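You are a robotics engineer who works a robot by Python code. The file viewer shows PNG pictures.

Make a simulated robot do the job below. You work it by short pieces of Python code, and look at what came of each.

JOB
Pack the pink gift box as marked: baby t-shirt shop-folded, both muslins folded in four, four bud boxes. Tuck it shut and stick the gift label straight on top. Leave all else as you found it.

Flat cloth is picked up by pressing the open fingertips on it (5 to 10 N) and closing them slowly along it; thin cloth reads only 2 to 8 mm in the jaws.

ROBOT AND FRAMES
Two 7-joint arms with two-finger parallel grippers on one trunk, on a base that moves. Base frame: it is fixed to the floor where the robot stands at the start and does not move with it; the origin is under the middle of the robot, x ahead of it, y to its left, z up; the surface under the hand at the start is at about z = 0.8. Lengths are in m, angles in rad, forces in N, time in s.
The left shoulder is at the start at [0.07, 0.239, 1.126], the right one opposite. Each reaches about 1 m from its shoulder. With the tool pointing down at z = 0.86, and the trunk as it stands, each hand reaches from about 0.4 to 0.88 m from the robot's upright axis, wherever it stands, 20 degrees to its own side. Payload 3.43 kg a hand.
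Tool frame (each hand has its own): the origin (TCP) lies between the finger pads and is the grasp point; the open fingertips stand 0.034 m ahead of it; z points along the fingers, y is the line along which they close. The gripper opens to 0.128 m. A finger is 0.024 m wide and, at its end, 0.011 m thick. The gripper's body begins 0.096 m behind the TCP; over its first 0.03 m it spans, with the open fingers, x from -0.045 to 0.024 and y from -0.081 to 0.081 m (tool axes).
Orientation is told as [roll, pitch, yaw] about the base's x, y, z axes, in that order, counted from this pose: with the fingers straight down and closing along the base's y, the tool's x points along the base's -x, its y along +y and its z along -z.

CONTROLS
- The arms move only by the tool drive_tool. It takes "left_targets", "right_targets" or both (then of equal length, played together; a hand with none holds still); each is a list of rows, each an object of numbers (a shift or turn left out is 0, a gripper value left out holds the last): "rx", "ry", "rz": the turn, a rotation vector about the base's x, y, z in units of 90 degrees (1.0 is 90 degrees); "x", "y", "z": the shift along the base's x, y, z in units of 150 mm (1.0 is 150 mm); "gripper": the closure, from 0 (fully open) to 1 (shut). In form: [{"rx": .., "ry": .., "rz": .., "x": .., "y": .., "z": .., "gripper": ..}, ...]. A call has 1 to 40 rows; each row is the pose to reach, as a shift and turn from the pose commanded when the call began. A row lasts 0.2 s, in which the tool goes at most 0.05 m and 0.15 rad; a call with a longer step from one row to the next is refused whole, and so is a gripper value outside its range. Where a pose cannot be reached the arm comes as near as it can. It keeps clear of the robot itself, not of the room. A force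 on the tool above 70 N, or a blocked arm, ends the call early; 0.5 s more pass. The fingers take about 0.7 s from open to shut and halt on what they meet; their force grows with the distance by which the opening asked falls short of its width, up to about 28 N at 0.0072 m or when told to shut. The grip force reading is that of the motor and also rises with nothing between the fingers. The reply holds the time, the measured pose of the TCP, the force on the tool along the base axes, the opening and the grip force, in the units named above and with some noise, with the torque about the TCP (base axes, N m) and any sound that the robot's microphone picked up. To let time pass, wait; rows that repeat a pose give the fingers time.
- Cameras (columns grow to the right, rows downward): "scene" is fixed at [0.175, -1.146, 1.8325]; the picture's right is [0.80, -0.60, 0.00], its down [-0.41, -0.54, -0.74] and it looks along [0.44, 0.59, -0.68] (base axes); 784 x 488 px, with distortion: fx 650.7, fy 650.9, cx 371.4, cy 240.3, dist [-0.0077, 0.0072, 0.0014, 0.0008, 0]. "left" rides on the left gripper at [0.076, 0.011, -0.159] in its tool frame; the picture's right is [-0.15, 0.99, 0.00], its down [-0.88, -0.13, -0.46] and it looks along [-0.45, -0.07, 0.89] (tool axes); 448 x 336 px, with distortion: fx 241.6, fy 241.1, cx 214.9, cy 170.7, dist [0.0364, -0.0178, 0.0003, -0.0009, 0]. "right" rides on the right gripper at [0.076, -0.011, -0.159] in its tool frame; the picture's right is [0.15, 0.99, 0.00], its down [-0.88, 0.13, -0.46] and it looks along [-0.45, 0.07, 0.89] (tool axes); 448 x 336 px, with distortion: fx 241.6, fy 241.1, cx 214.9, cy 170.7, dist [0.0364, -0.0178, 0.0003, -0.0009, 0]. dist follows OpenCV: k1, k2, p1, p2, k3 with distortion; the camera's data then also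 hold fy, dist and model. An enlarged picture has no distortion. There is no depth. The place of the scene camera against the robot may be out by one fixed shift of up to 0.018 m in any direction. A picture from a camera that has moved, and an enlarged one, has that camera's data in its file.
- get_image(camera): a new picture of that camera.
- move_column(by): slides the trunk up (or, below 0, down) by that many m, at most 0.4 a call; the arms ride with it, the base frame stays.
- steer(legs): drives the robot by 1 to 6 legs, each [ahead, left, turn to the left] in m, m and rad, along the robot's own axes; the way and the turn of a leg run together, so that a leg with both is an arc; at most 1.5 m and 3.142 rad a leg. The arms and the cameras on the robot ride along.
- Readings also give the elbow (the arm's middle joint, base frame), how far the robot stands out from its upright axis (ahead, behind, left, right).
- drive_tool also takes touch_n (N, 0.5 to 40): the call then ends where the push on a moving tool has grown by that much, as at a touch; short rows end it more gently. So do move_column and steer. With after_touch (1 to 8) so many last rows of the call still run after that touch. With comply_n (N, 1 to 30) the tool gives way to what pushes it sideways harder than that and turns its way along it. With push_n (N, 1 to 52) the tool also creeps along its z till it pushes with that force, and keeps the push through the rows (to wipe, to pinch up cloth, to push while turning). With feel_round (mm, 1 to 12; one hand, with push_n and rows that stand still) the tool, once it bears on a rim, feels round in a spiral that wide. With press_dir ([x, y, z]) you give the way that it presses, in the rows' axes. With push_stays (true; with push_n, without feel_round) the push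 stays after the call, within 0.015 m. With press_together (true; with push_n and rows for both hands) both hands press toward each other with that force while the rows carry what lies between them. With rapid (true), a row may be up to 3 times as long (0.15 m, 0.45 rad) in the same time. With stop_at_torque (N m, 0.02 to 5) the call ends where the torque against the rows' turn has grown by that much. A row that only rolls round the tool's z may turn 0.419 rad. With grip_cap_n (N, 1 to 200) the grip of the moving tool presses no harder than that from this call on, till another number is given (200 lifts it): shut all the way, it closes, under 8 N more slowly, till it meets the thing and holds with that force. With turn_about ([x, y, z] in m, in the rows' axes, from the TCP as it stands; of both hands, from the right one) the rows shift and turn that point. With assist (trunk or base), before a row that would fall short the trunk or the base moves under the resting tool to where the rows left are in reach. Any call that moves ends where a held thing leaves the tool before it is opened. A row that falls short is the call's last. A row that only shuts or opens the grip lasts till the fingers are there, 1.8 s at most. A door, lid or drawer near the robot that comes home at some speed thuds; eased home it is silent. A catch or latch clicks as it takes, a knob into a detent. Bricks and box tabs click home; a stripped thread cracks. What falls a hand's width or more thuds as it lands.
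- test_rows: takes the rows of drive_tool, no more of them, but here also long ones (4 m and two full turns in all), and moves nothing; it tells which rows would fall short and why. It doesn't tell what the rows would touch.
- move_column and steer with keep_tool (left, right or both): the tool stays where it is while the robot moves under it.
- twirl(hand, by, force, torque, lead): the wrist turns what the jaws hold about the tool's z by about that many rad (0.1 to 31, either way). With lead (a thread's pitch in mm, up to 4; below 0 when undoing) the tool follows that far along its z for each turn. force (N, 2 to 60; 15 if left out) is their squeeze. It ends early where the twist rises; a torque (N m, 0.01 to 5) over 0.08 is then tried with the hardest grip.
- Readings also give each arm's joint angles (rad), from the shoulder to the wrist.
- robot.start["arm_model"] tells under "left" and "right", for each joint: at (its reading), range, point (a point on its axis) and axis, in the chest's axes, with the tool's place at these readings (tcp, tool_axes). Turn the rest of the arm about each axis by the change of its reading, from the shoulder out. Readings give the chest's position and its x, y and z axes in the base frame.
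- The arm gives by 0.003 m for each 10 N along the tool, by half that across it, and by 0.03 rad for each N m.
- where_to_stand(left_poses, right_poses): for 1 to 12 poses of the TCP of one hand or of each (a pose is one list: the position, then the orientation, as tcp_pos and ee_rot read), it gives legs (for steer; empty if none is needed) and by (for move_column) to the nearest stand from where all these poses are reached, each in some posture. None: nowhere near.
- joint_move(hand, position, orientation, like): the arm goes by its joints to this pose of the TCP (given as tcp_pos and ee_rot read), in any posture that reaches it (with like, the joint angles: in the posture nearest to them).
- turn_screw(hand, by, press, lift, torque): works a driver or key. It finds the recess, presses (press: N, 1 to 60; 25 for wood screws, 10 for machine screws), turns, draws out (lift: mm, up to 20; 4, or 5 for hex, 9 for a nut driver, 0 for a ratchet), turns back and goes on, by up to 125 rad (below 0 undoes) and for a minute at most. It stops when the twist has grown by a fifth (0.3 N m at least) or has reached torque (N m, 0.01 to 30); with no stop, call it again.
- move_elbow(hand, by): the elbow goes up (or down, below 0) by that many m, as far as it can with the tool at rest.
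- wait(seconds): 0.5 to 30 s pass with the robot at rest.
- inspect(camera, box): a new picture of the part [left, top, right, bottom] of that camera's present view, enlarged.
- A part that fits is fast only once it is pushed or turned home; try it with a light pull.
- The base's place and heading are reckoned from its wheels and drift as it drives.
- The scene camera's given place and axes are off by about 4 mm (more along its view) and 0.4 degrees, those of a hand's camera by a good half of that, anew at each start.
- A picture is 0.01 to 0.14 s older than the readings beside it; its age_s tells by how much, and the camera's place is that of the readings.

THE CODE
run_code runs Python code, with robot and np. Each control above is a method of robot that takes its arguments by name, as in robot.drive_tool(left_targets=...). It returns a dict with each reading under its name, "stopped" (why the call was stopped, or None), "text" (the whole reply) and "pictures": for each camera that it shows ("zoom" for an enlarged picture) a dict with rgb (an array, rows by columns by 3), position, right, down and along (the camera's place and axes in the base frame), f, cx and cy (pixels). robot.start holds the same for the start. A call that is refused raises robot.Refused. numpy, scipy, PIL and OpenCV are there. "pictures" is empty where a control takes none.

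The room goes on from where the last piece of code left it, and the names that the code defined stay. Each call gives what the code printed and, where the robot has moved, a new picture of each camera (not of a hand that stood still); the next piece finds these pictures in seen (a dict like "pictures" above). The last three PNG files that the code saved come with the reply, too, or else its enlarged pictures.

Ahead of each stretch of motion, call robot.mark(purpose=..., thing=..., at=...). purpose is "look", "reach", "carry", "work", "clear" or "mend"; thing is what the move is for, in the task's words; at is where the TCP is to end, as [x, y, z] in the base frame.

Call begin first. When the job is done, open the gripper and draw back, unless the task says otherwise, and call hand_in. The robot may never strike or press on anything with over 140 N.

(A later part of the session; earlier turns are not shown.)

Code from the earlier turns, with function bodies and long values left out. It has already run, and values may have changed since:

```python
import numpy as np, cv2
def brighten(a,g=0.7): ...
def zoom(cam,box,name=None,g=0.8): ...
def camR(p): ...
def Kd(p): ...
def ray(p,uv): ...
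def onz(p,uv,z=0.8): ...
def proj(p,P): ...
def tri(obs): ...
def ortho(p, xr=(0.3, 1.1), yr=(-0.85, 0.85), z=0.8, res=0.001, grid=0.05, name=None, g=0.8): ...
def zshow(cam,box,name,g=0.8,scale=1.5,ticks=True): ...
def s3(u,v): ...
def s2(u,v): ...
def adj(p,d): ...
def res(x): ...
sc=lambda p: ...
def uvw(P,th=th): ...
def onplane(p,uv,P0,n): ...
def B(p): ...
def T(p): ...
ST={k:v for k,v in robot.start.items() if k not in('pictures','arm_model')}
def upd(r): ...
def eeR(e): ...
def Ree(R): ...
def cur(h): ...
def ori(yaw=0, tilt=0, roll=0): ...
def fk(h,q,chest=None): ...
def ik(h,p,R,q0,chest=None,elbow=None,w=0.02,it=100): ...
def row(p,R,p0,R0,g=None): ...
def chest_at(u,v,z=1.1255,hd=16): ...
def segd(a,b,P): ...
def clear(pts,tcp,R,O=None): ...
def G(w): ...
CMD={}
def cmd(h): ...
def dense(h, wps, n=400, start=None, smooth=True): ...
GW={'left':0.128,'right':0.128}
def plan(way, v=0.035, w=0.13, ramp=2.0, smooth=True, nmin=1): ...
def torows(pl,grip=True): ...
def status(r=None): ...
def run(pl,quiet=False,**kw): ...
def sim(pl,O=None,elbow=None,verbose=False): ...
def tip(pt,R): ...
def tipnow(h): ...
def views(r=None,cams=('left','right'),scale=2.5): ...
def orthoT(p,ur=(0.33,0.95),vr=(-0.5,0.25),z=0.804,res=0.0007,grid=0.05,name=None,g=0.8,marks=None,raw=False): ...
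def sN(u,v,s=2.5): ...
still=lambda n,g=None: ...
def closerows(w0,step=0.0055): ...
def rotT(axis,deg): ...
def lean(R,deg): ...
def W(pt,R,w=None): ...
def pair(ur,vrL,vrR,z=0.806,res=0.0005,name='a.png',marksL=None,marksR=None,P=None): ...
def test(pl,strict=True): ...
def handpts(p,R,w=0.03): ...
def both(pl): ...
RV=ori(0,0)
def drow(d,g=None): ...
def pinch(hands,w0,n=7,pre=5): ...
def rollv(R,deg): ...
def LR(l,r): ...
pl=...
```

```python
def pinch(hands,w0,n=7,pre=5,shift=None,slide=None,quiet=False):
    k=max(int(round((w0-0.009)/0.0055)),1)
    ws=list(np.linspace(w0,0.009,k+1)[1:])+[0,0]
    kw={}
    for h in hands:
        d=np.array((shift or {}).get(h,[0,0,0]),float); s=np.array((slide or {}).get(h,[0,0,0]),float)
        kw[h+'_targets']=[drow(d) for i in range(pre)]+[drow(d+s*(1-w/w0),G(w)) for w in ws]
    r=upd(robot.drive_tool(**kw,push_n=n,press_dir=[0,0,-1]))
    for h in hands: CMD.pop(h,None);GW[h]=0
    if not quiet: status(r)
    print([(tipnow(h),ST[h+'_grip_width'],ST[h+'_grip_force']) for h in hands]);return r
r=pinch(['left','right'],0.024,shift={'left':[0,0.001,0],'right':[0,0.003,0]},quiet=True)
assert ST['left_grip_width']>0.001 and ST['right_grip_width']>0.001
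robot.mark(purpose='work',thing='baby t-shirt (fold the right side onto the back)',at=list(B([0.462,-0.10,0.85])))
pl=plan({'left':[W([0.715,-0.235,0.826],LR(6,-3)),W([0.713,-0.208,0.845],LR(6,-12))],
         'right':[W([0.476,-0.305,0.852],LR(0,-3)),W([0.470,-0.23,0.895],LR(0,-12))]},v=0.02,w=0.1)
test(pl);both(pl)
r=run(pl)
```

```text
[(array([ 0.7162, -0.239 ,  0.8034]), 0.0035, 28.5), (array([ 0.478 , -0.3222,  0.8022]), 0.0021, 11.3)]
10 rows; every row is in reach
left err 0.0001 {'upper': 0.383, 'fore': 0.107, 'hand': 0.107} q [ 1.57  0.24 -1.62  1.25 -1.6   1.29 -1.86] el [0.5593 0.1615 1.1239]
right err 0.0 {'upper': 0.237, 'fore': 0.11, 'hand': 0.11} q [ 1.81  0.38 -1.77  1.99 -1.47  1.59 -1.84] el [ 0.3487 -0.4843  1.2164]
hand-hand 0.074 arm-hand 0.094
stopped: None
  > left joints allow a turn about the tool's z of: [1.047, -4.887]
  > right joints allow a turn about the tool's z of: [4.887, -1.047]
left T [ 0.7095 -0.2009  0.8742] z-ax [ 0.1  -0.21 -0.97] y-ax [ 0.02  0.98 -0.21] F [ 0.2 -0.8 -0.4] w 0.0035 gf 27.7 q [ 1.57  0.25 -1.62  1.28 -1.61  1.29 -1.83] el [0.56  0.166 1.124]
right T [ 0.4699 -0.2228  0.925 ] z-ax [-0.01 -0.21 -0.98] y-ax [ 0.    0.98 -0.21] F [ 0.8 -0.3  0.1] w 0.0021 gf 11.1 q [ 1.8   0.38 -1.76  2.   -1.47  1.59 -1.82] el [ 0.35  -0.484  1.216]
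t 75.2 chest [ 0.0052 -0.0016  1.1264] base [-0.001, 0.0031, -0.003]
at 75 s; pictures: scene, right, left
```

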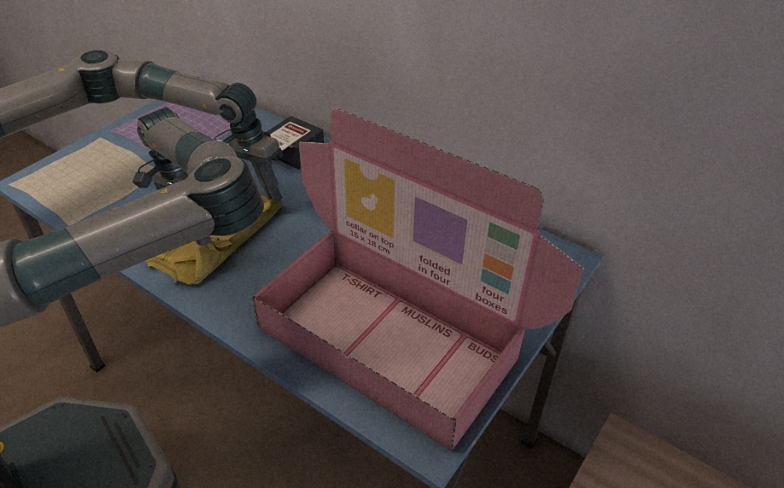

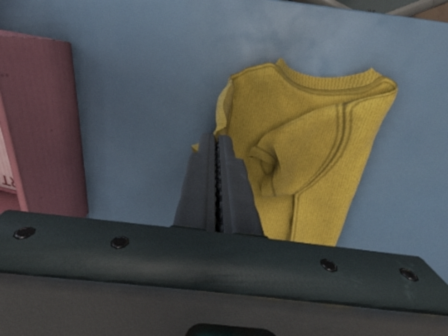

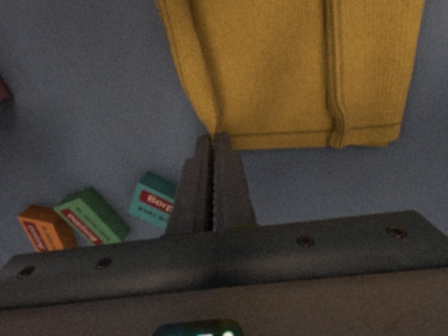

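```python
pl=plan({'left':[W([0.712,-0.18,0.838],LR(5,-24)),W([0.711,-0.160,0.817],LR(3,-36))],
         'right':[W([0.466,-0.16,0.872],LR(0,-23)),W([0.464,-0.118,0.826],LR(0,-34))]},v=0.02,w=0.1)
test(pl);both(pl)
r=run(pl)
Zs=zshow('scene',[120,150,310,300],'c.png',scale=1.6)
P=pair((0.37,0.77),(-0.3,0.02),(-0.3,0.02),res=0.0005,z=0.808)
```

```text
10 rows; every row is in reach
left err 0.0001 {'upper': 0.483, 'fore': 0.193, 'hand': 0.168} q [ 1.36  0.56 -1.47  1.49 -1.53  0.95 -2.03] el [0.5476 0.3005 1.0503]
right err 0.0001 {'upper': 0.156, 'fore': 0.176, 'hand': 0.192} q [ 1.73 -0.14 -1.94  1.74 -1.48  1.76 -1.58] el [ 0.4275 -0.2766  1.1809]
hand-hand 0.078 arm-hand 0.096
stopped: None
  > left joints allow a turn about the tool's z of: [0.873, -5.061]
  > right joints allow a turn about the tool's z of: [4.712, -1.396]
left T [ 0.7094 -0.1406  0.8445] z-ax [ 0.04 -0.59 -0.81] y-ax [ 0.03  0.81 -0.59] F [ 0.9  0.1 -1.2] w 0.0032 gf 28.2 q [ 1.36  0.56 -1.47  1.51 -1.55  0.95 -2.01] el [0.546 0.302 1.052]
right T [ 0.4643 -0.0997  0.851 ] z-ax [-0.01 -0.56 -0.83] y-ax [ 0.    0.83 -0.56] F [0.2 0.  0.7] w 0.0021 gf 10.9 q [ 1.73 -0.14 -1.94  1.75 -1.48  1.76 -1.57] el [ 0.426 -0.276  1.181]
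t 78.6 chest [ 0.0054 -0.0001  1.1263] base [-0.001, 0.0031, -0.003]
at 79 s; pictures: scene, right, left, c.png, a.png
```

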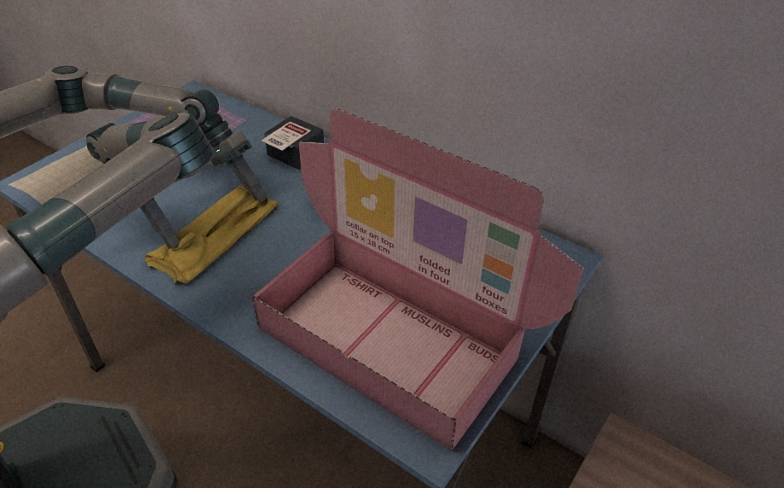

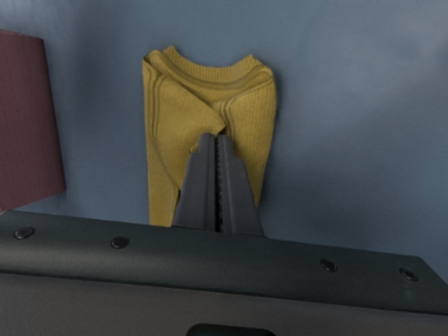

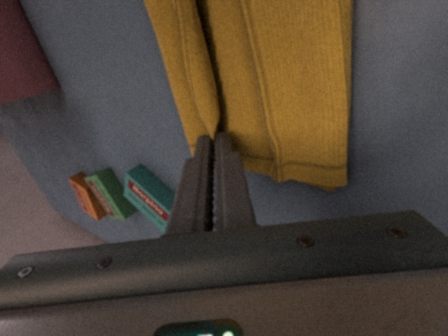

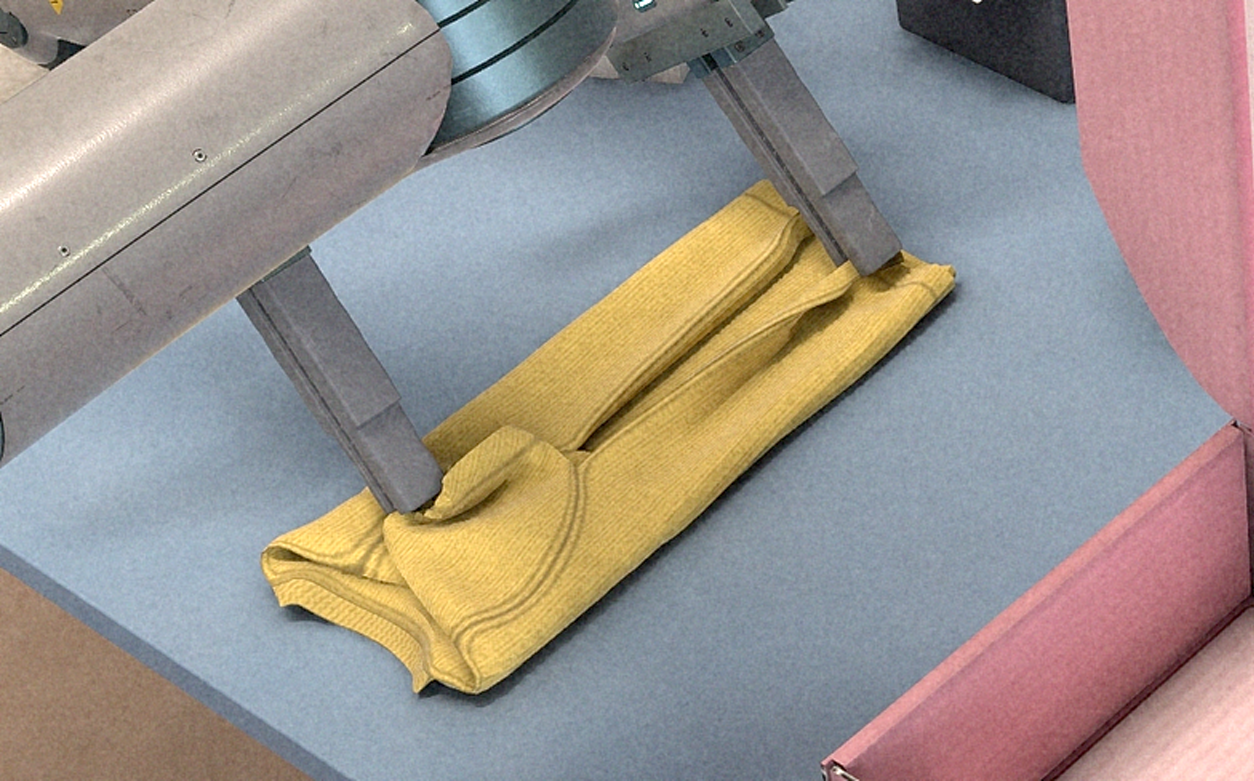

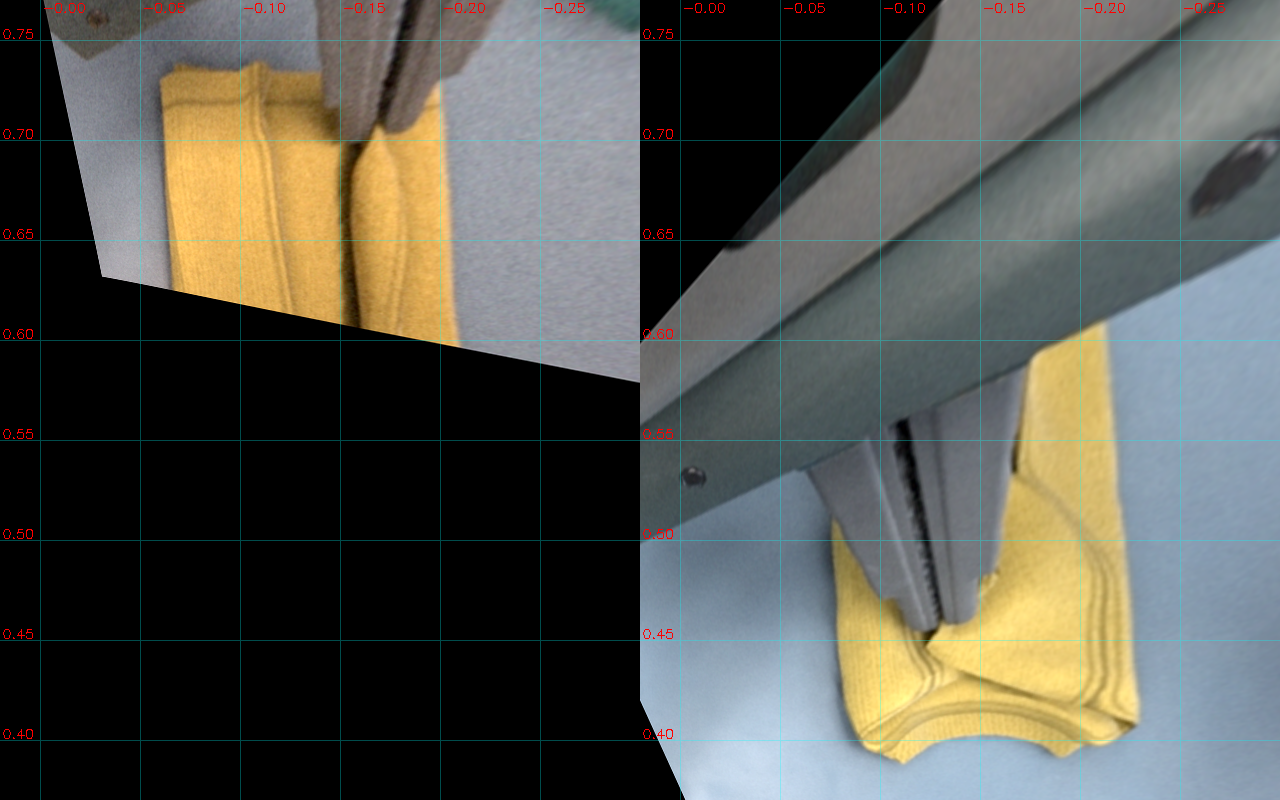

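```python
robot.mark(purpose='clear',thing='baby t-shirt (right side)',at=list(B([0.464,-0.08,0.90])))
GW.update(left=0.003,right=0.002)
pl=plan({'left':[W([0.711,-0.158,0.821],LR(3,-36),0.018),W([0.711,-0.146,0.832],LR(3,-35),0.024),W([0.711,-0.13,0.87],LR(3,-28),0.028)],
         'right':[W([0.464,-0.112,0.829],LR(0,-34),0.018),W([0.464,-0.092,0.835],LR(0,-32),0.024),W([0.464,-0.085,0.88],LR(0,-24),0.028)]},v=0.02,w=0.1,ramp=2)
test(pl)
r=run(pl,quiet=True)
for yl,tl,yr,tr in [(93,20,-87,20),(80,17,-100,13),(75,14,-105,10),(82,20,-98,14)]:
    Rl=ori(yl,tl);Rr=ori(yr,tr)
    pl=plan({'left':[W([0.70,-0.06,0.93],ori(45,10),0.034),W([0.722,-0.083,0.81],Rl,0.034)],'right':[W([0.60,-0.20,0.95],ori(-50,3),0.034),W([0.722,-0.18,0.81],Rr,0.034)]},v=0.04,w=0.14)
    print(yl,tl,yr,tr);test(pl,False);both(pl)
Zs=zshow('scene',[120,150,310,300],'c.png',scale=1.6)
```

```text
6 rows; every row is in reach
93 20 -87 20
16 rows; every row is in reach
left err 0.0001 {'upper': 0.584, 'fore': 0.329, 'hand': 0.277} q [ 1.51  0.57 -1.64  1.44 -1.48  1.14 -0.39] el [0.5538 0.303  1.1003]
right err 0.0 {'upper': 0.146, 'fore': 0.018, 'hand': 0.086} q [ 1.51  0.12 -1.64  0.83 -1.24  1.35 -1.24] el [ 0.4091 -0.383   1.0971]
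hand-hand 0.013 arm-hand 0.049
80 17 -100 13
16 rows; every row is in reach
left err 0.0001 {'upper': 0.583, 'fore': 0.329, 'hand': 0.277} q [ 1.51  0.51 -1.63  1.34 -1.42  1.24 -0.67] el [0.558  0.2806 1.101 ]
right err 0.0 {'upper': 0.146, 'fore': 0.037, 'hand': 0.1} q [ 1.55  0.12 -1.71  0.95 -1.33  1.3  -0.89] el [ 0.4091 -0.3857  1.1139]
hand-hand 0.003 arm-hand 0.049
75 14 -105 10
16 rows; every row is in reach
left err 0.0001 {'upper': 0.579, 'fore': 0.327, 'hand': 0.277} q [ 1.53  0.48 -1.64  1.3  -1.42  1.29 -0.76] el [0.5604 0.2654 1.1052]
right err 0.0001 {'upper': 0.144, 'fore': 0.044, 'hand': 0.106} q [ 1.57  0.11 -1.74  0.96 -1.35  1.3  -0.76] el [ 0.4116 -0.3786  1.1202]
hand-hand 0.006 arm-hand 0.048
82 20 -98 14
16 rows; every row is in reach
left err 0.0001 {'upper': 0.583, 'fore': 0.329, 'hand': 0.277} q [ 1.5   0.54 -1.61  1.37 -1.41  1.2  -0.65] el [0.5554 0.2933 1.0956]
right err 0.0 {'upper': 0.147, 'fore': 0.034, 'hand': 0.098} q [ 1.54  0.13 -1.7   0.94 -1.32  1.3  -0.94] el [ 0.4086 -0.3868  1.1115]
hand-hand 0.013 arm-hand 0.049
at 82 s; pictures: scene, right, left, c.png
```

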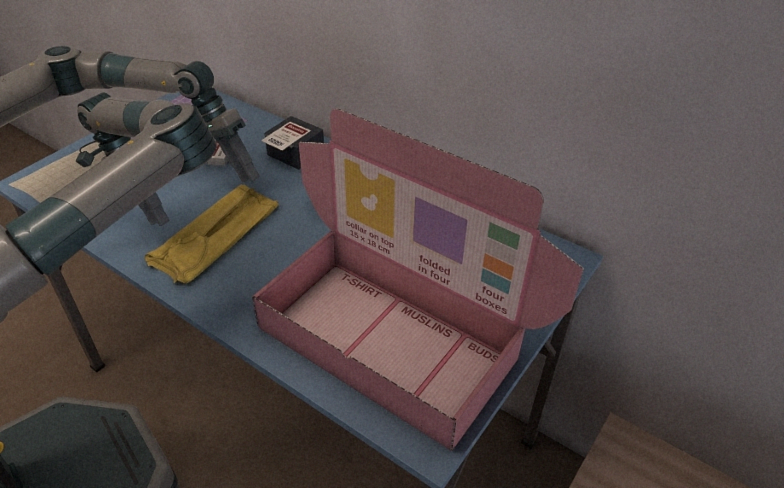

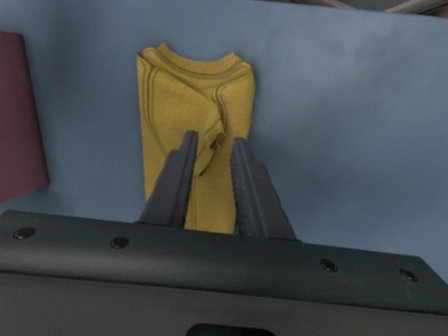

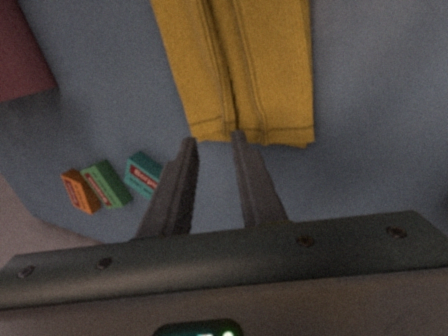

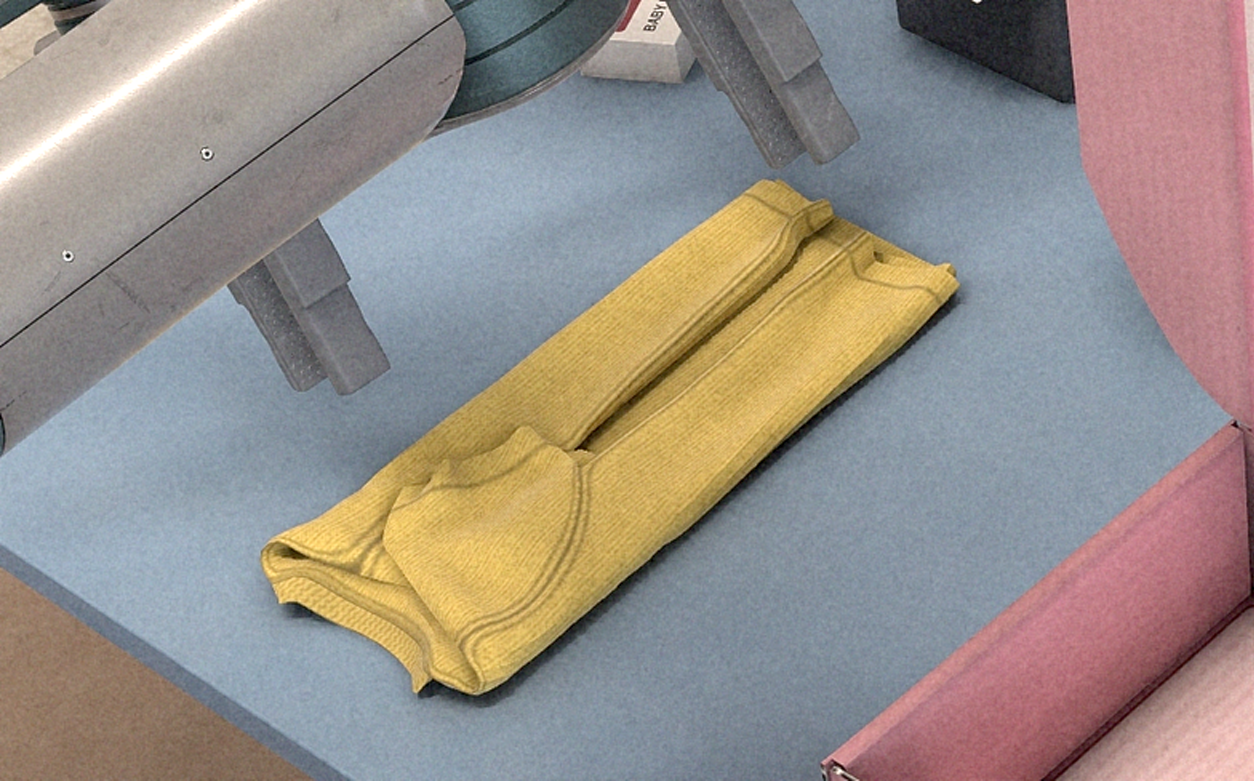

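```python
RHl=ori(86,22);RHr=ori(-94,17)
robot.mark(purpose='reach',thing='baby t-shirt (hem)',at=list(B(tip([0.708,-0.087,0.806],RHl))))
pl=plan({'left':[W([0.71,-0.07,0.91],ori(45,14,0),0.031),W([0.71,-0.084,0.87],RHl,0.031),W([0.709,-0.087,0.822],RHl,0.031)],
         'right':[W([0.56,-0.19,0.93],ori(-50,5),0.031),W([0.695,-0.181,0.87],RHr,0.031),W([0.707,-0.177,0.822],RHr,0.031)]},v=0.04,w=0.14)
test(pl);both(pl)
r=run(pl)
P=pair((0.62,0.78),(-0.22,-0.02),(-0.25,-0.05),res=0.0003,z=0.808,marksL=[(0.724,-0.08),(0.694,-0.08)],marksR=[(0.722,-0.185),(0.692,-0.185)])
```

```text
16 rows; every row is in reach
left err 0.0001 {'upper': 0.568, 'fore': 0.334, 'hand': 0.277} q [ 1.51  0.58 -1.62  1.46 -1.42  1.15 -0.53] el [0.5527 0.3085 1.102 ]
right err 0.0001 {'upper': 0.156, 'fore': 0.026, 'hand': 0.089} q [ 1.55  0.18 -1.68  1.02 -1.28  1.29 -0.98] el [ 0.4011 -0.4073  1.1146]
hand-hand 0.022 arm-hand 0.081
stopped: None
  > left joints allow a turn about the tool's z of: [2.443, -4.014]
  > right joints allow a turn about the tool's z of: [4.363, -1.92]
left T [ 0.7093 -0.075   0.8532] z-ax [-0.03 -0.37 -0.93] y-ax [-1.    0.07  0.  ] F [ 0.4 -0.  -0.7] w 0.0313 gf 0.0 q [ 1.51  0.59 -1.62  1.48 -1.43  1.15 -0.51] el [0.551 0.31  1.105]
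right T [ 0.7062 -0.1878  0.8509] z-ax [ 0.02  0.29 -0.96] y-ax [ 1.   -0.07 -0.01] F [ 0.6 -0.3 -0.1] w 0.0311 gf 0.1 q [ 1.55  0.18 -1.68  1.04 -1.29  1.29 -0.96] el [ 0.399 -0.412  1.115]
t 85.3 chest [ 0.0057 -0.0008  1.1279] base [-0.001, 0.0031, -0.003]
at 85 s; pictures: scene, right, left, a.png
```

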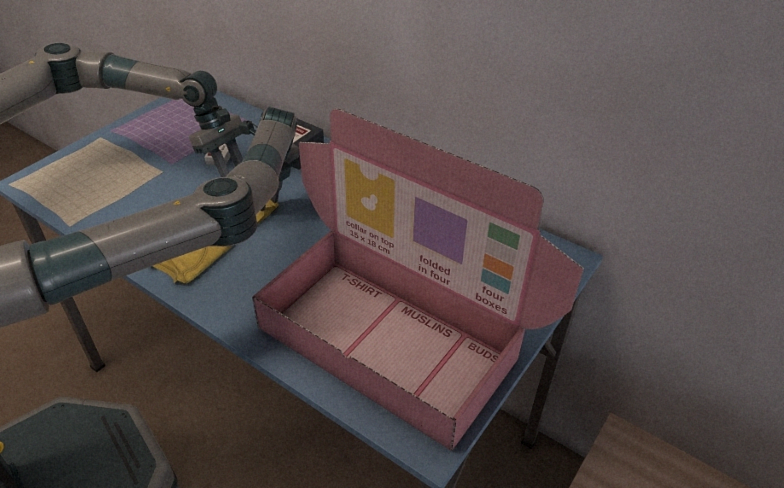

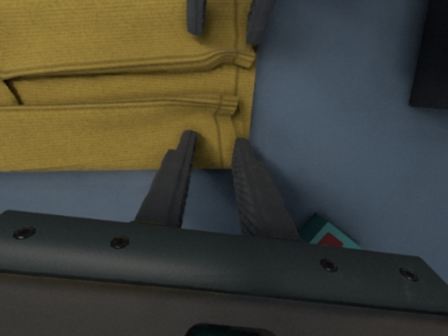

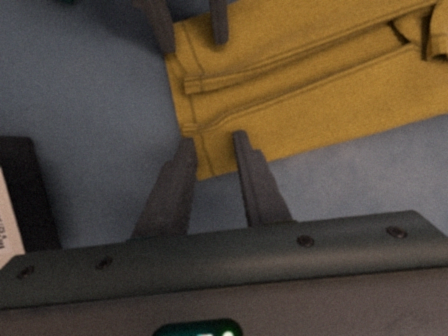

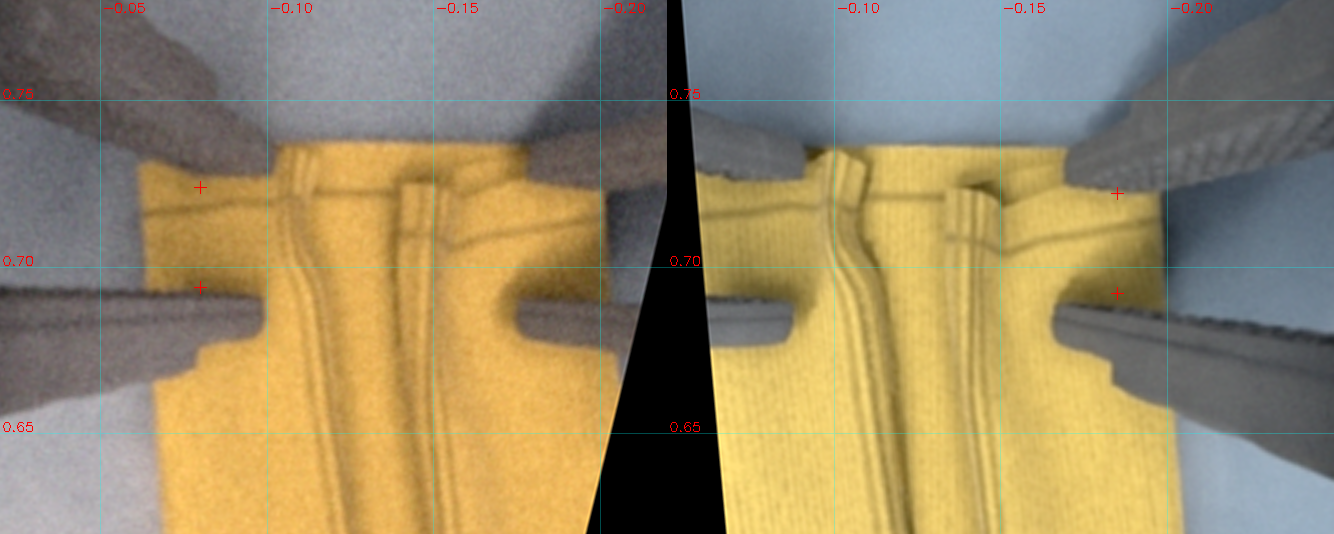

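```python
r=pinch(['left','right'],0.031,n=8,pre=6,slide={'left':[-0.006,0,0],'right':[-0.006,0,0]},shift={'left':[0,0,-0.006],'right':[0,0,-0.005]})
assert ST['left_grip_width']>0.001 and ST['right_grip_width']>0.001
tl,tr=tipnow('left'),tipnow('right')
robot.mark(purpose='work',thing='baby t-shirt (fold the hem up to the collar)',at=list(B([0.44,-0.09,0.86])))
pl=plan({'left':[W([tl[0]-0.004,tl[1],0.835],RHl),W([0.665,tl[1]-0.002,0.885],RHl)],
         'right':[W([tr[0]-0.003,tr[1],0.835],RHr),W([0.668,tr[1]-0.002,0.885],RHr)]},v=0.02,w=0.1)
test(pl)
r=run(pl)
Zs=zshow('scene',[140,140,310,290],'c.png',scale=1.6)
P=views()
```

```text
stopped: None
  > left joints allow a turn about the tool's z of: [2.443, -3.491]
  > right joints allow a turn about the tool's z of: [4.363, -1.92]
left T [ 0.705  -0.075   0.8397] z-ax [-0.03 -0.38 -0.93] y-ax [-1.    0.07 -0.  ] F [ 1.6 -0.   7.9] w 0.003 gf 28.3 q [ 1.49  0.59 -1.62  1.49 -1.45  1.13 -0.52] el [0.549 0.312 1.096]
right T [ 0.7007 -0.1874  0.8389] z-ax [ 0.02  0.3  -0.95] y-ax [ 1.   -0.07 -0.  ] F [2.9 0.3 7.1] w 0.0023 gf 17.4 q [ 1.53  0.2  -1.68  1.06 -1.3   1.27 -0.96] el [ 0.397 -0.416  1.108]
t 88.3 chest [ 0.0044 -0.0005  1.128 ] base [-0.0009, 0.0031, -0.003]
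[(array([ 0.7041, -0.0879,  0.8082]), 0.003, 28.3), (array([ 0.7013, -0.1773,  0.8064]), 0.0023, 17.4)]
7 rows; every row is in reach
stopped: None
  > left joints allow a turn about the tool's z of: [2.618, -3.84]
  > right joints allow a turn about the tool's z of: [4.189, -2.094]
left T [ 0.6639 -0.0774  0.9117] z-ax [-0.02 -0.37 -0.93] y-ax [-1.    0.07  0.  ] F [ 0.9 -0.6 -1. ] w 0.0028 gf 27.8 q [ 1.59  0.63 -1.59  1.66 -1.43  1.21 -0.35] el [0.546 0.327 1.136]
right T [ 0.6668 -0.1899  0.9137] z-ax [ 0.02  0.29 -0.96] y-ax [ 1.   -0.07  0.  ] F [ 1.   0.9 -0.3] w 0.0023 gf 17.2 q [ 1.64  0.29 -1.65  1.28 -1.28  1.32 -0.82] el [ 0.379 -0.451  1.154]
t 90.4 chest [ 0.0057 -0.0009  1.1279] base [-0.001, 0.0031, -0.003]
at 91 s; pictures: scene, right, left, c.png, left.png, right.png
```

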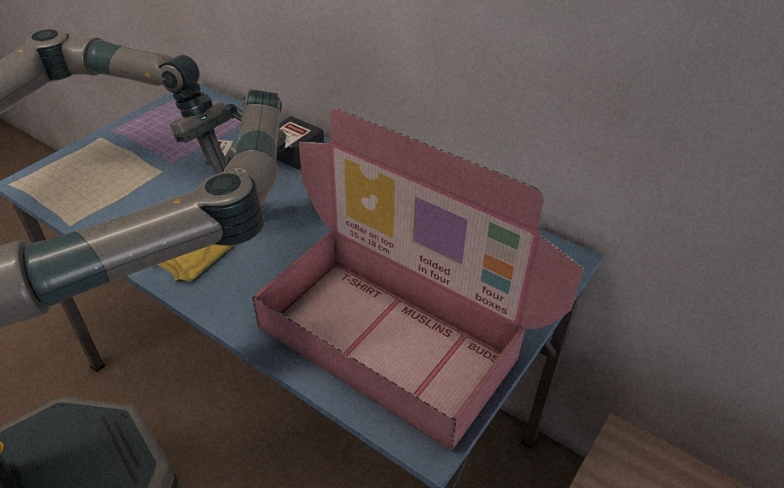

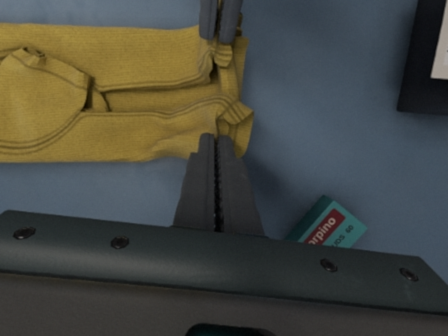

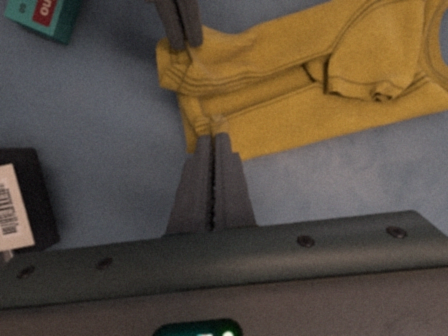

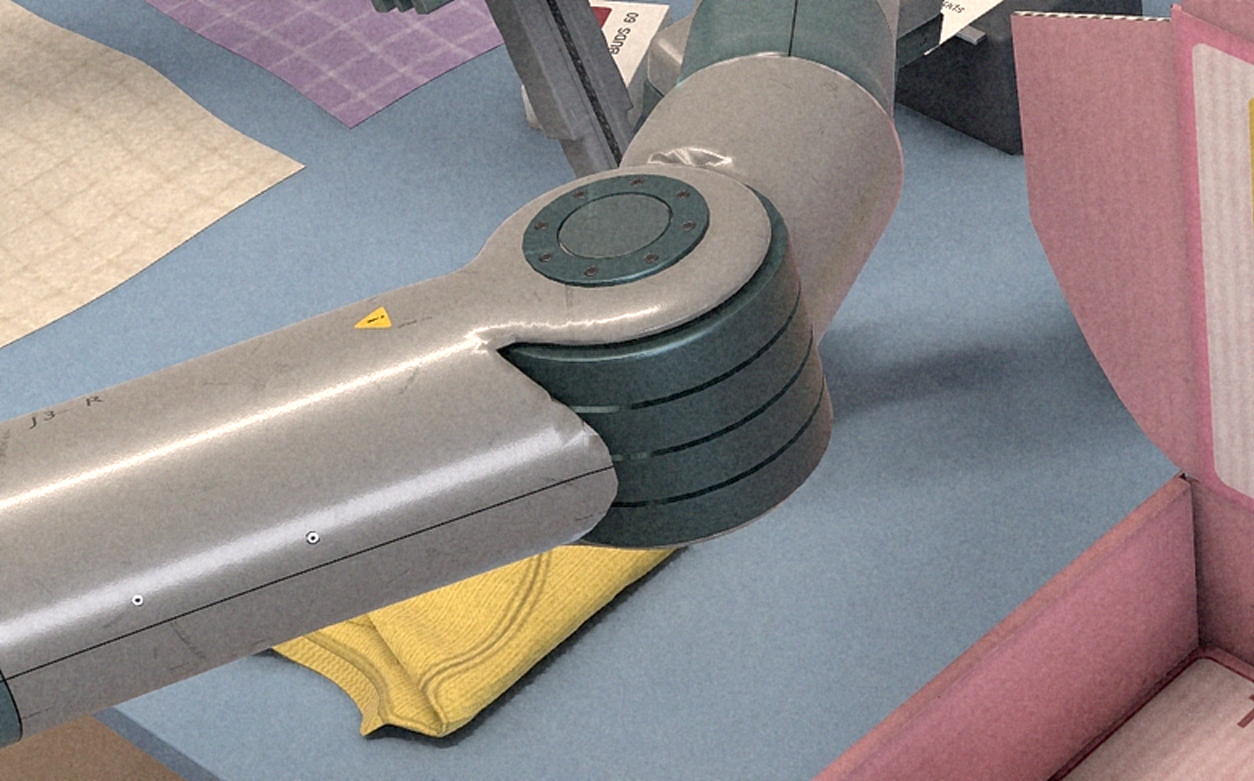

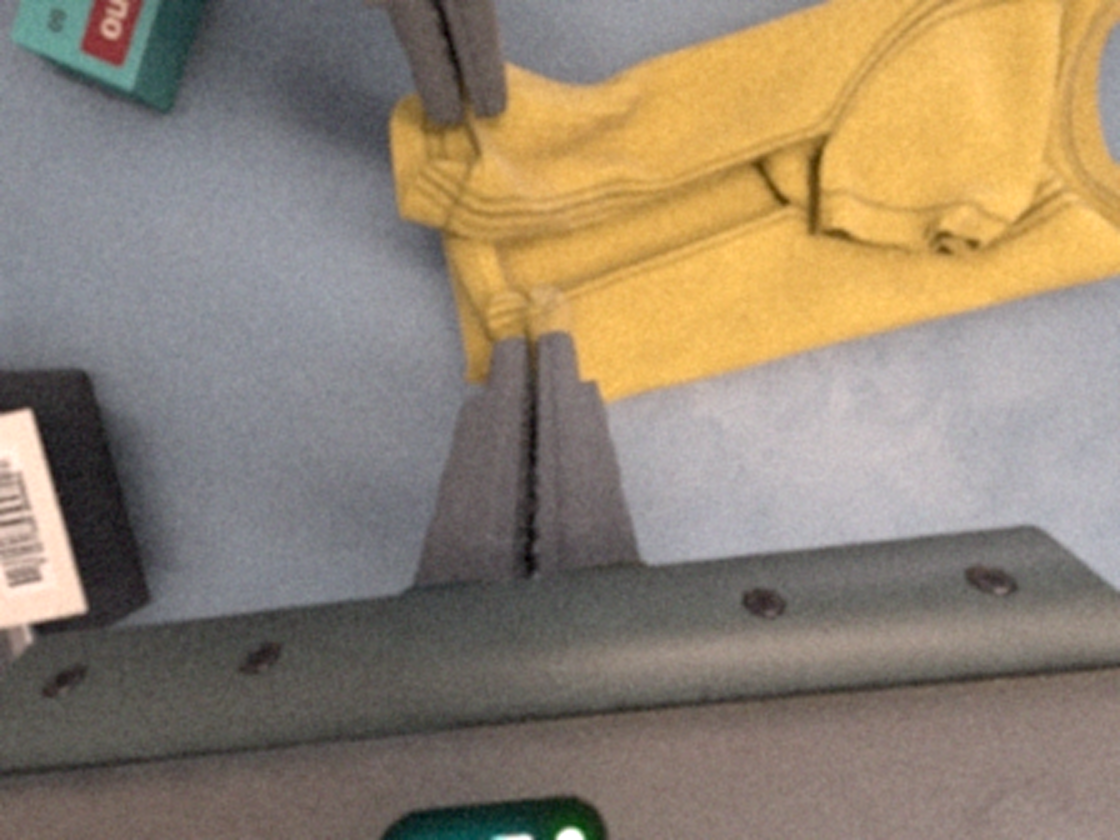

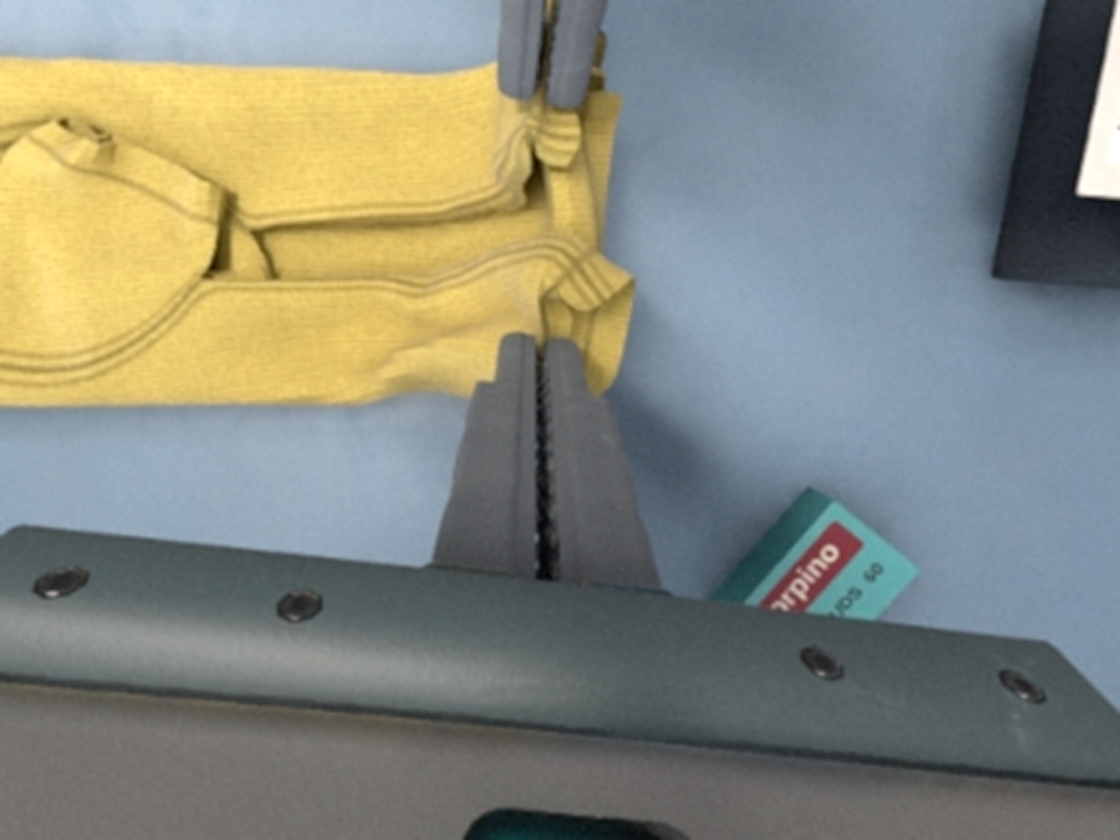

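```python
vl,vr=tl[1],tr[1]
path=[(0.60,0.918,-0.006,4),(0.52,0.90,-0.011,10),(0.455,0.842,-0.016,18)]
pl=plan({'left':[W([u,vl+dv,z],lean(RHl,a)) for u,z,dv,a in path],'right':[W([u+0.004,vr+dv,z],lean(RHr,a)) for u,z,dv,a in path]},v=0.02,w=0.1,ramp=3)
test(pl);both(pl)
r=run(pl)
P=pair((0.36,0.64),(-0.26,-0.03),(-0.27,-0.04),res=0.00033,z=0.82)
P=views()
```

```text
16 rows; every row is in reach
left err 0.0001 {'upper': 0.598, 'fore': 0.341, 'hand': 0.289} q [ 1.57  0.52 -1.74  2.45 -2.16  1.33  0.59] el [0.5583 0.2842 1.1223]
right err 0.0001 {'upper': 0.185, 'fore': 0.034, 'hand': 0.076} q [ 1.62  0.71 -1.77  2.32 -1.94  1.06 -0.12] el [ 0.2657 -0.5879  1.1396]
hand-hand 0.022 arm-hand 0.105
stopped: None
  > left joints allow a turn about the tool's z of: [4.363, -2.793]
  > right joints allow a turn about the tool's z of: [3.316, -3.491]
left T [ 0.4468 -0.0915  0.8729] z-ax [ 0.26 -0.37 -0.89] y-ax [-0.95  0.07 -0.3 ] F [ 0.3 -0.1 -0.6] w 0.0028 gf 28.4 q [ 1.58  0.53 -1.74  2.46 -2.15  1.33  0.59] el [0.556 0.286 1.125]
right T [ 0.4479 -0.203   0.8727] z-ax [ 0.31  0.29 -0.9 ] y-ax [ 0.95 -0.07  0.31] F [ 0.7  0.4 -0.3] w 0.0023 gf 17.4 q [ 1.62  0.7  -1.76  2.33 -1.93  1.07 -0.11] el [ 0.265 -0.588  1.139]
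t 97.6 chest [ 0.0041 -0.0015  1.1262] base [-0.001, 0.0031, -0.003]
at 99 s; pictures: scene, right, left, a.png, left.png, right.png
```

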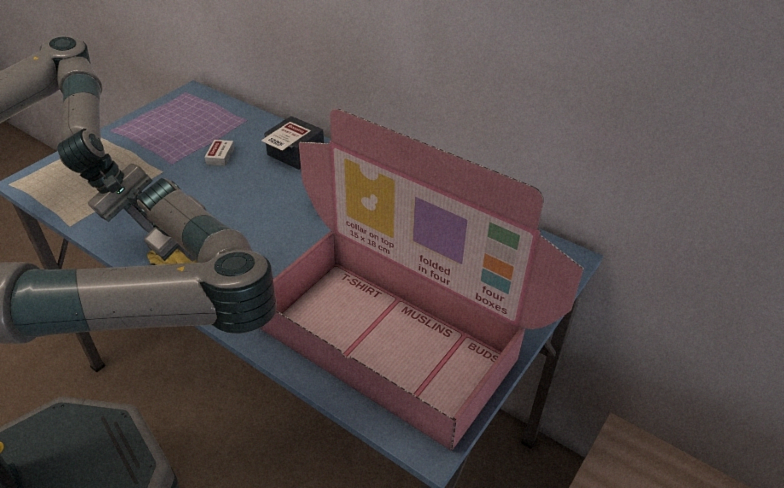

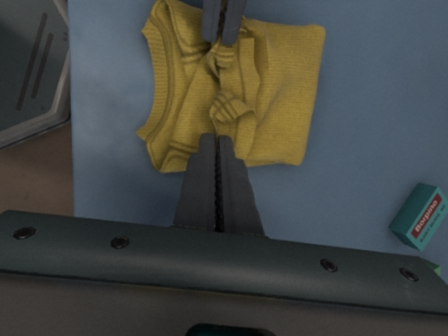

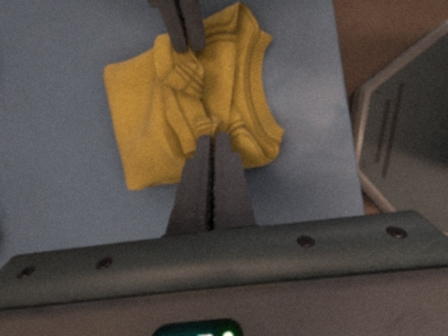

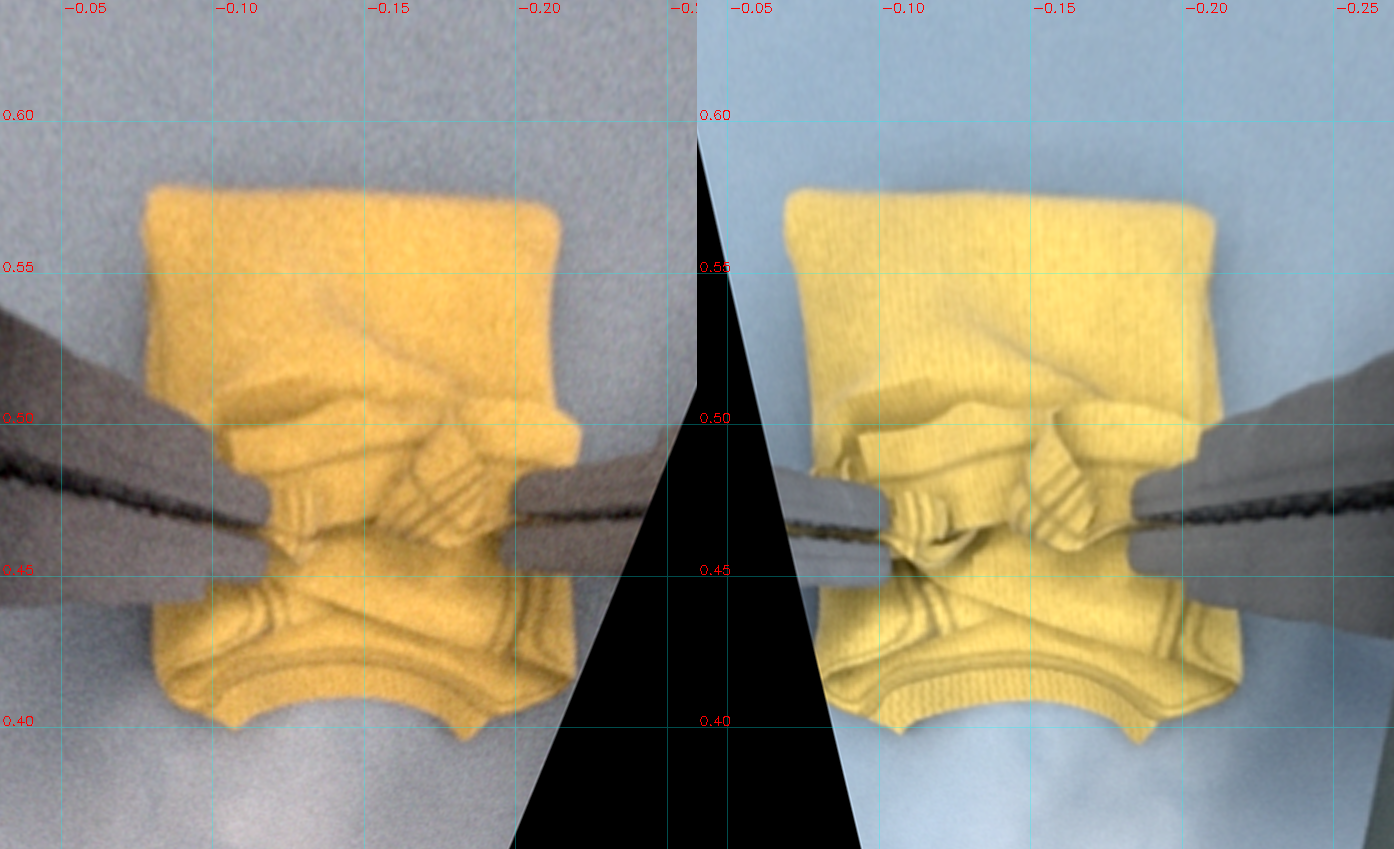

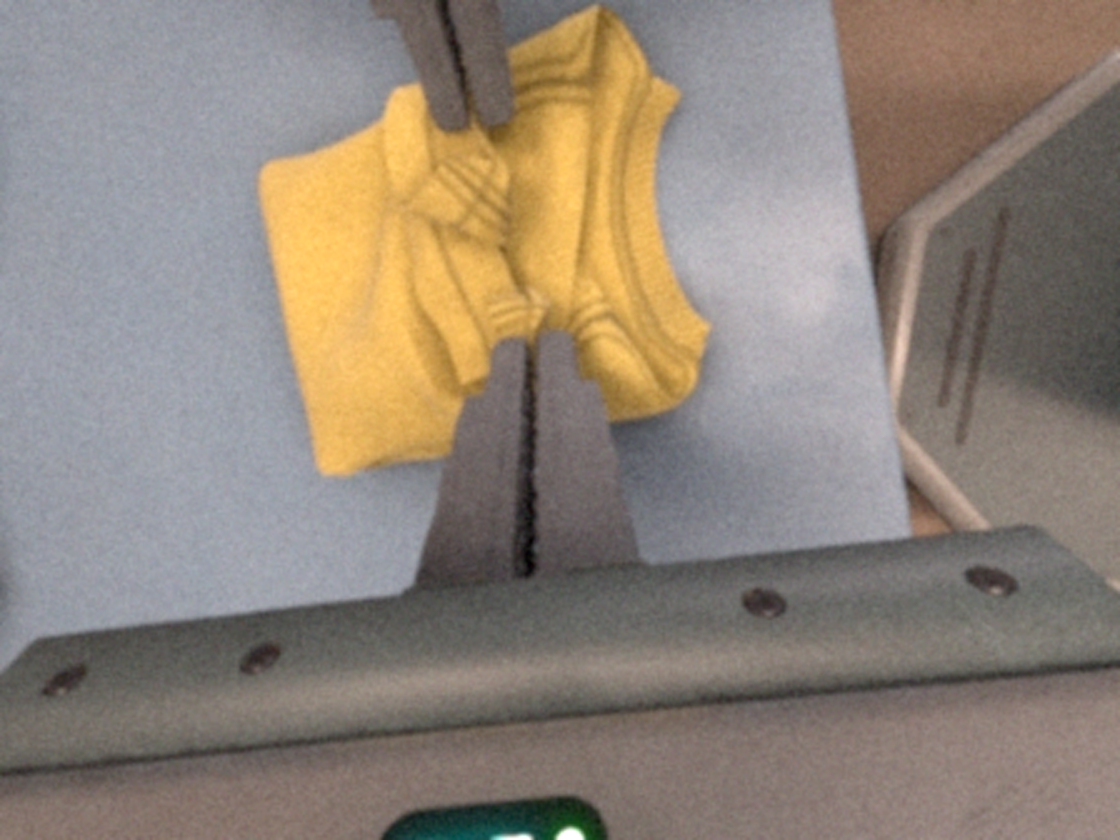

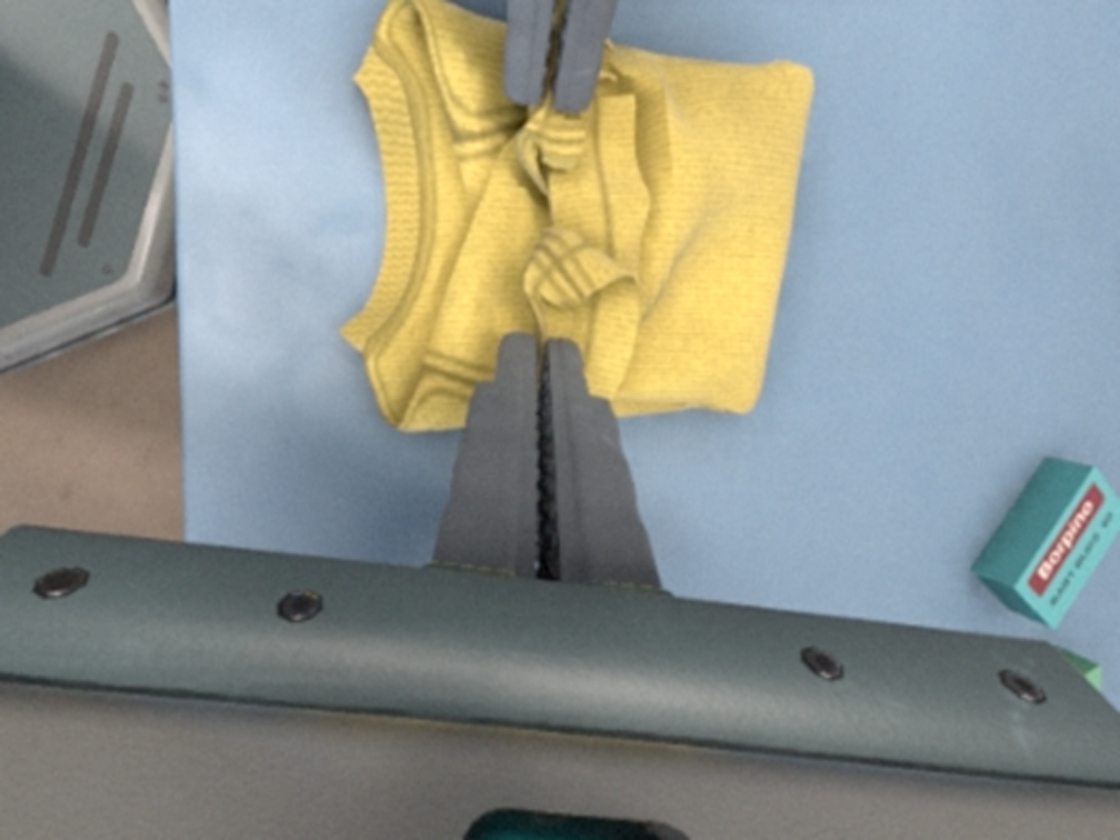

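```python
robot.mark(purpose='clear',thing='baby t-shirt (hem)',at=list(B([0.48,-0.09,0.92])))
GW.update(left=0.003,right=0.003)
path=[(0.450,0.836,17,0.003),(0.440,0.833,13,0.02),(0.415,0.832,6,0.028),(0.412,0.86,2,0.03),(0.47,0.89,0,0.03)]
pl=plan({'left':[W([u,vl-0.016,z],lean(RHl,a),w) for u,z,a,w in path],'right':[W([u+0.004,vr-0.016,z],lean(RHr,a),w) for u,z,a,w in path]},v=0.018,w=0.08,ramp=2)
test(pl)
r=run(pl)
P=pair((0.36,0.64),(-0.26,-0.03),(-0.27,-0.04),res=0.00033,z=0.82)
zshow('left',[90,30,310,195],'b.png',scale=2.5);zshow('right',[120,20,340,185],'c.png',scale=2.5);
```

```text
11 rows; every row is in reach
stopped: None
  > left joints allow a turn about the tool's z of: [3.142, -2.618]
  > right joints allow a turn about the tool's z of: [4.014, -2.618]
left T [ 0.4715 -0.0908  0.922 ] z-ax [-0.03 -0.38 -0.93] y-ax [-1.    0.07  0.  ] F [ 0.5 -0.  -0.9] w 0.0306 gf 0.0 q [ 1.64  0.64 -1.61  2.24 -1.62  1.16  0.26] el [0.545 0.33  1.152]
right T [ 0.4733 -0.2025  0.9228] z-ax [ 0.02  0.29 -0.96] y-ax [ 1.   -0.07 -0.  ] F [ 1.5  0.9 -0.8] w 0.0283 gf 0.0 q [ 1.73  0.61 -1.71  2.04 -1.36  1.2  -0.4 ] el [ 0.293 -0.56   1.182]
t 101.4 chest [ 0.0046 -0.0013  1.1262] base [-0.001, 0.0031, -0.003]
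at 101 s; pictures: scene, right, left, a.png, b.png, c.png
```

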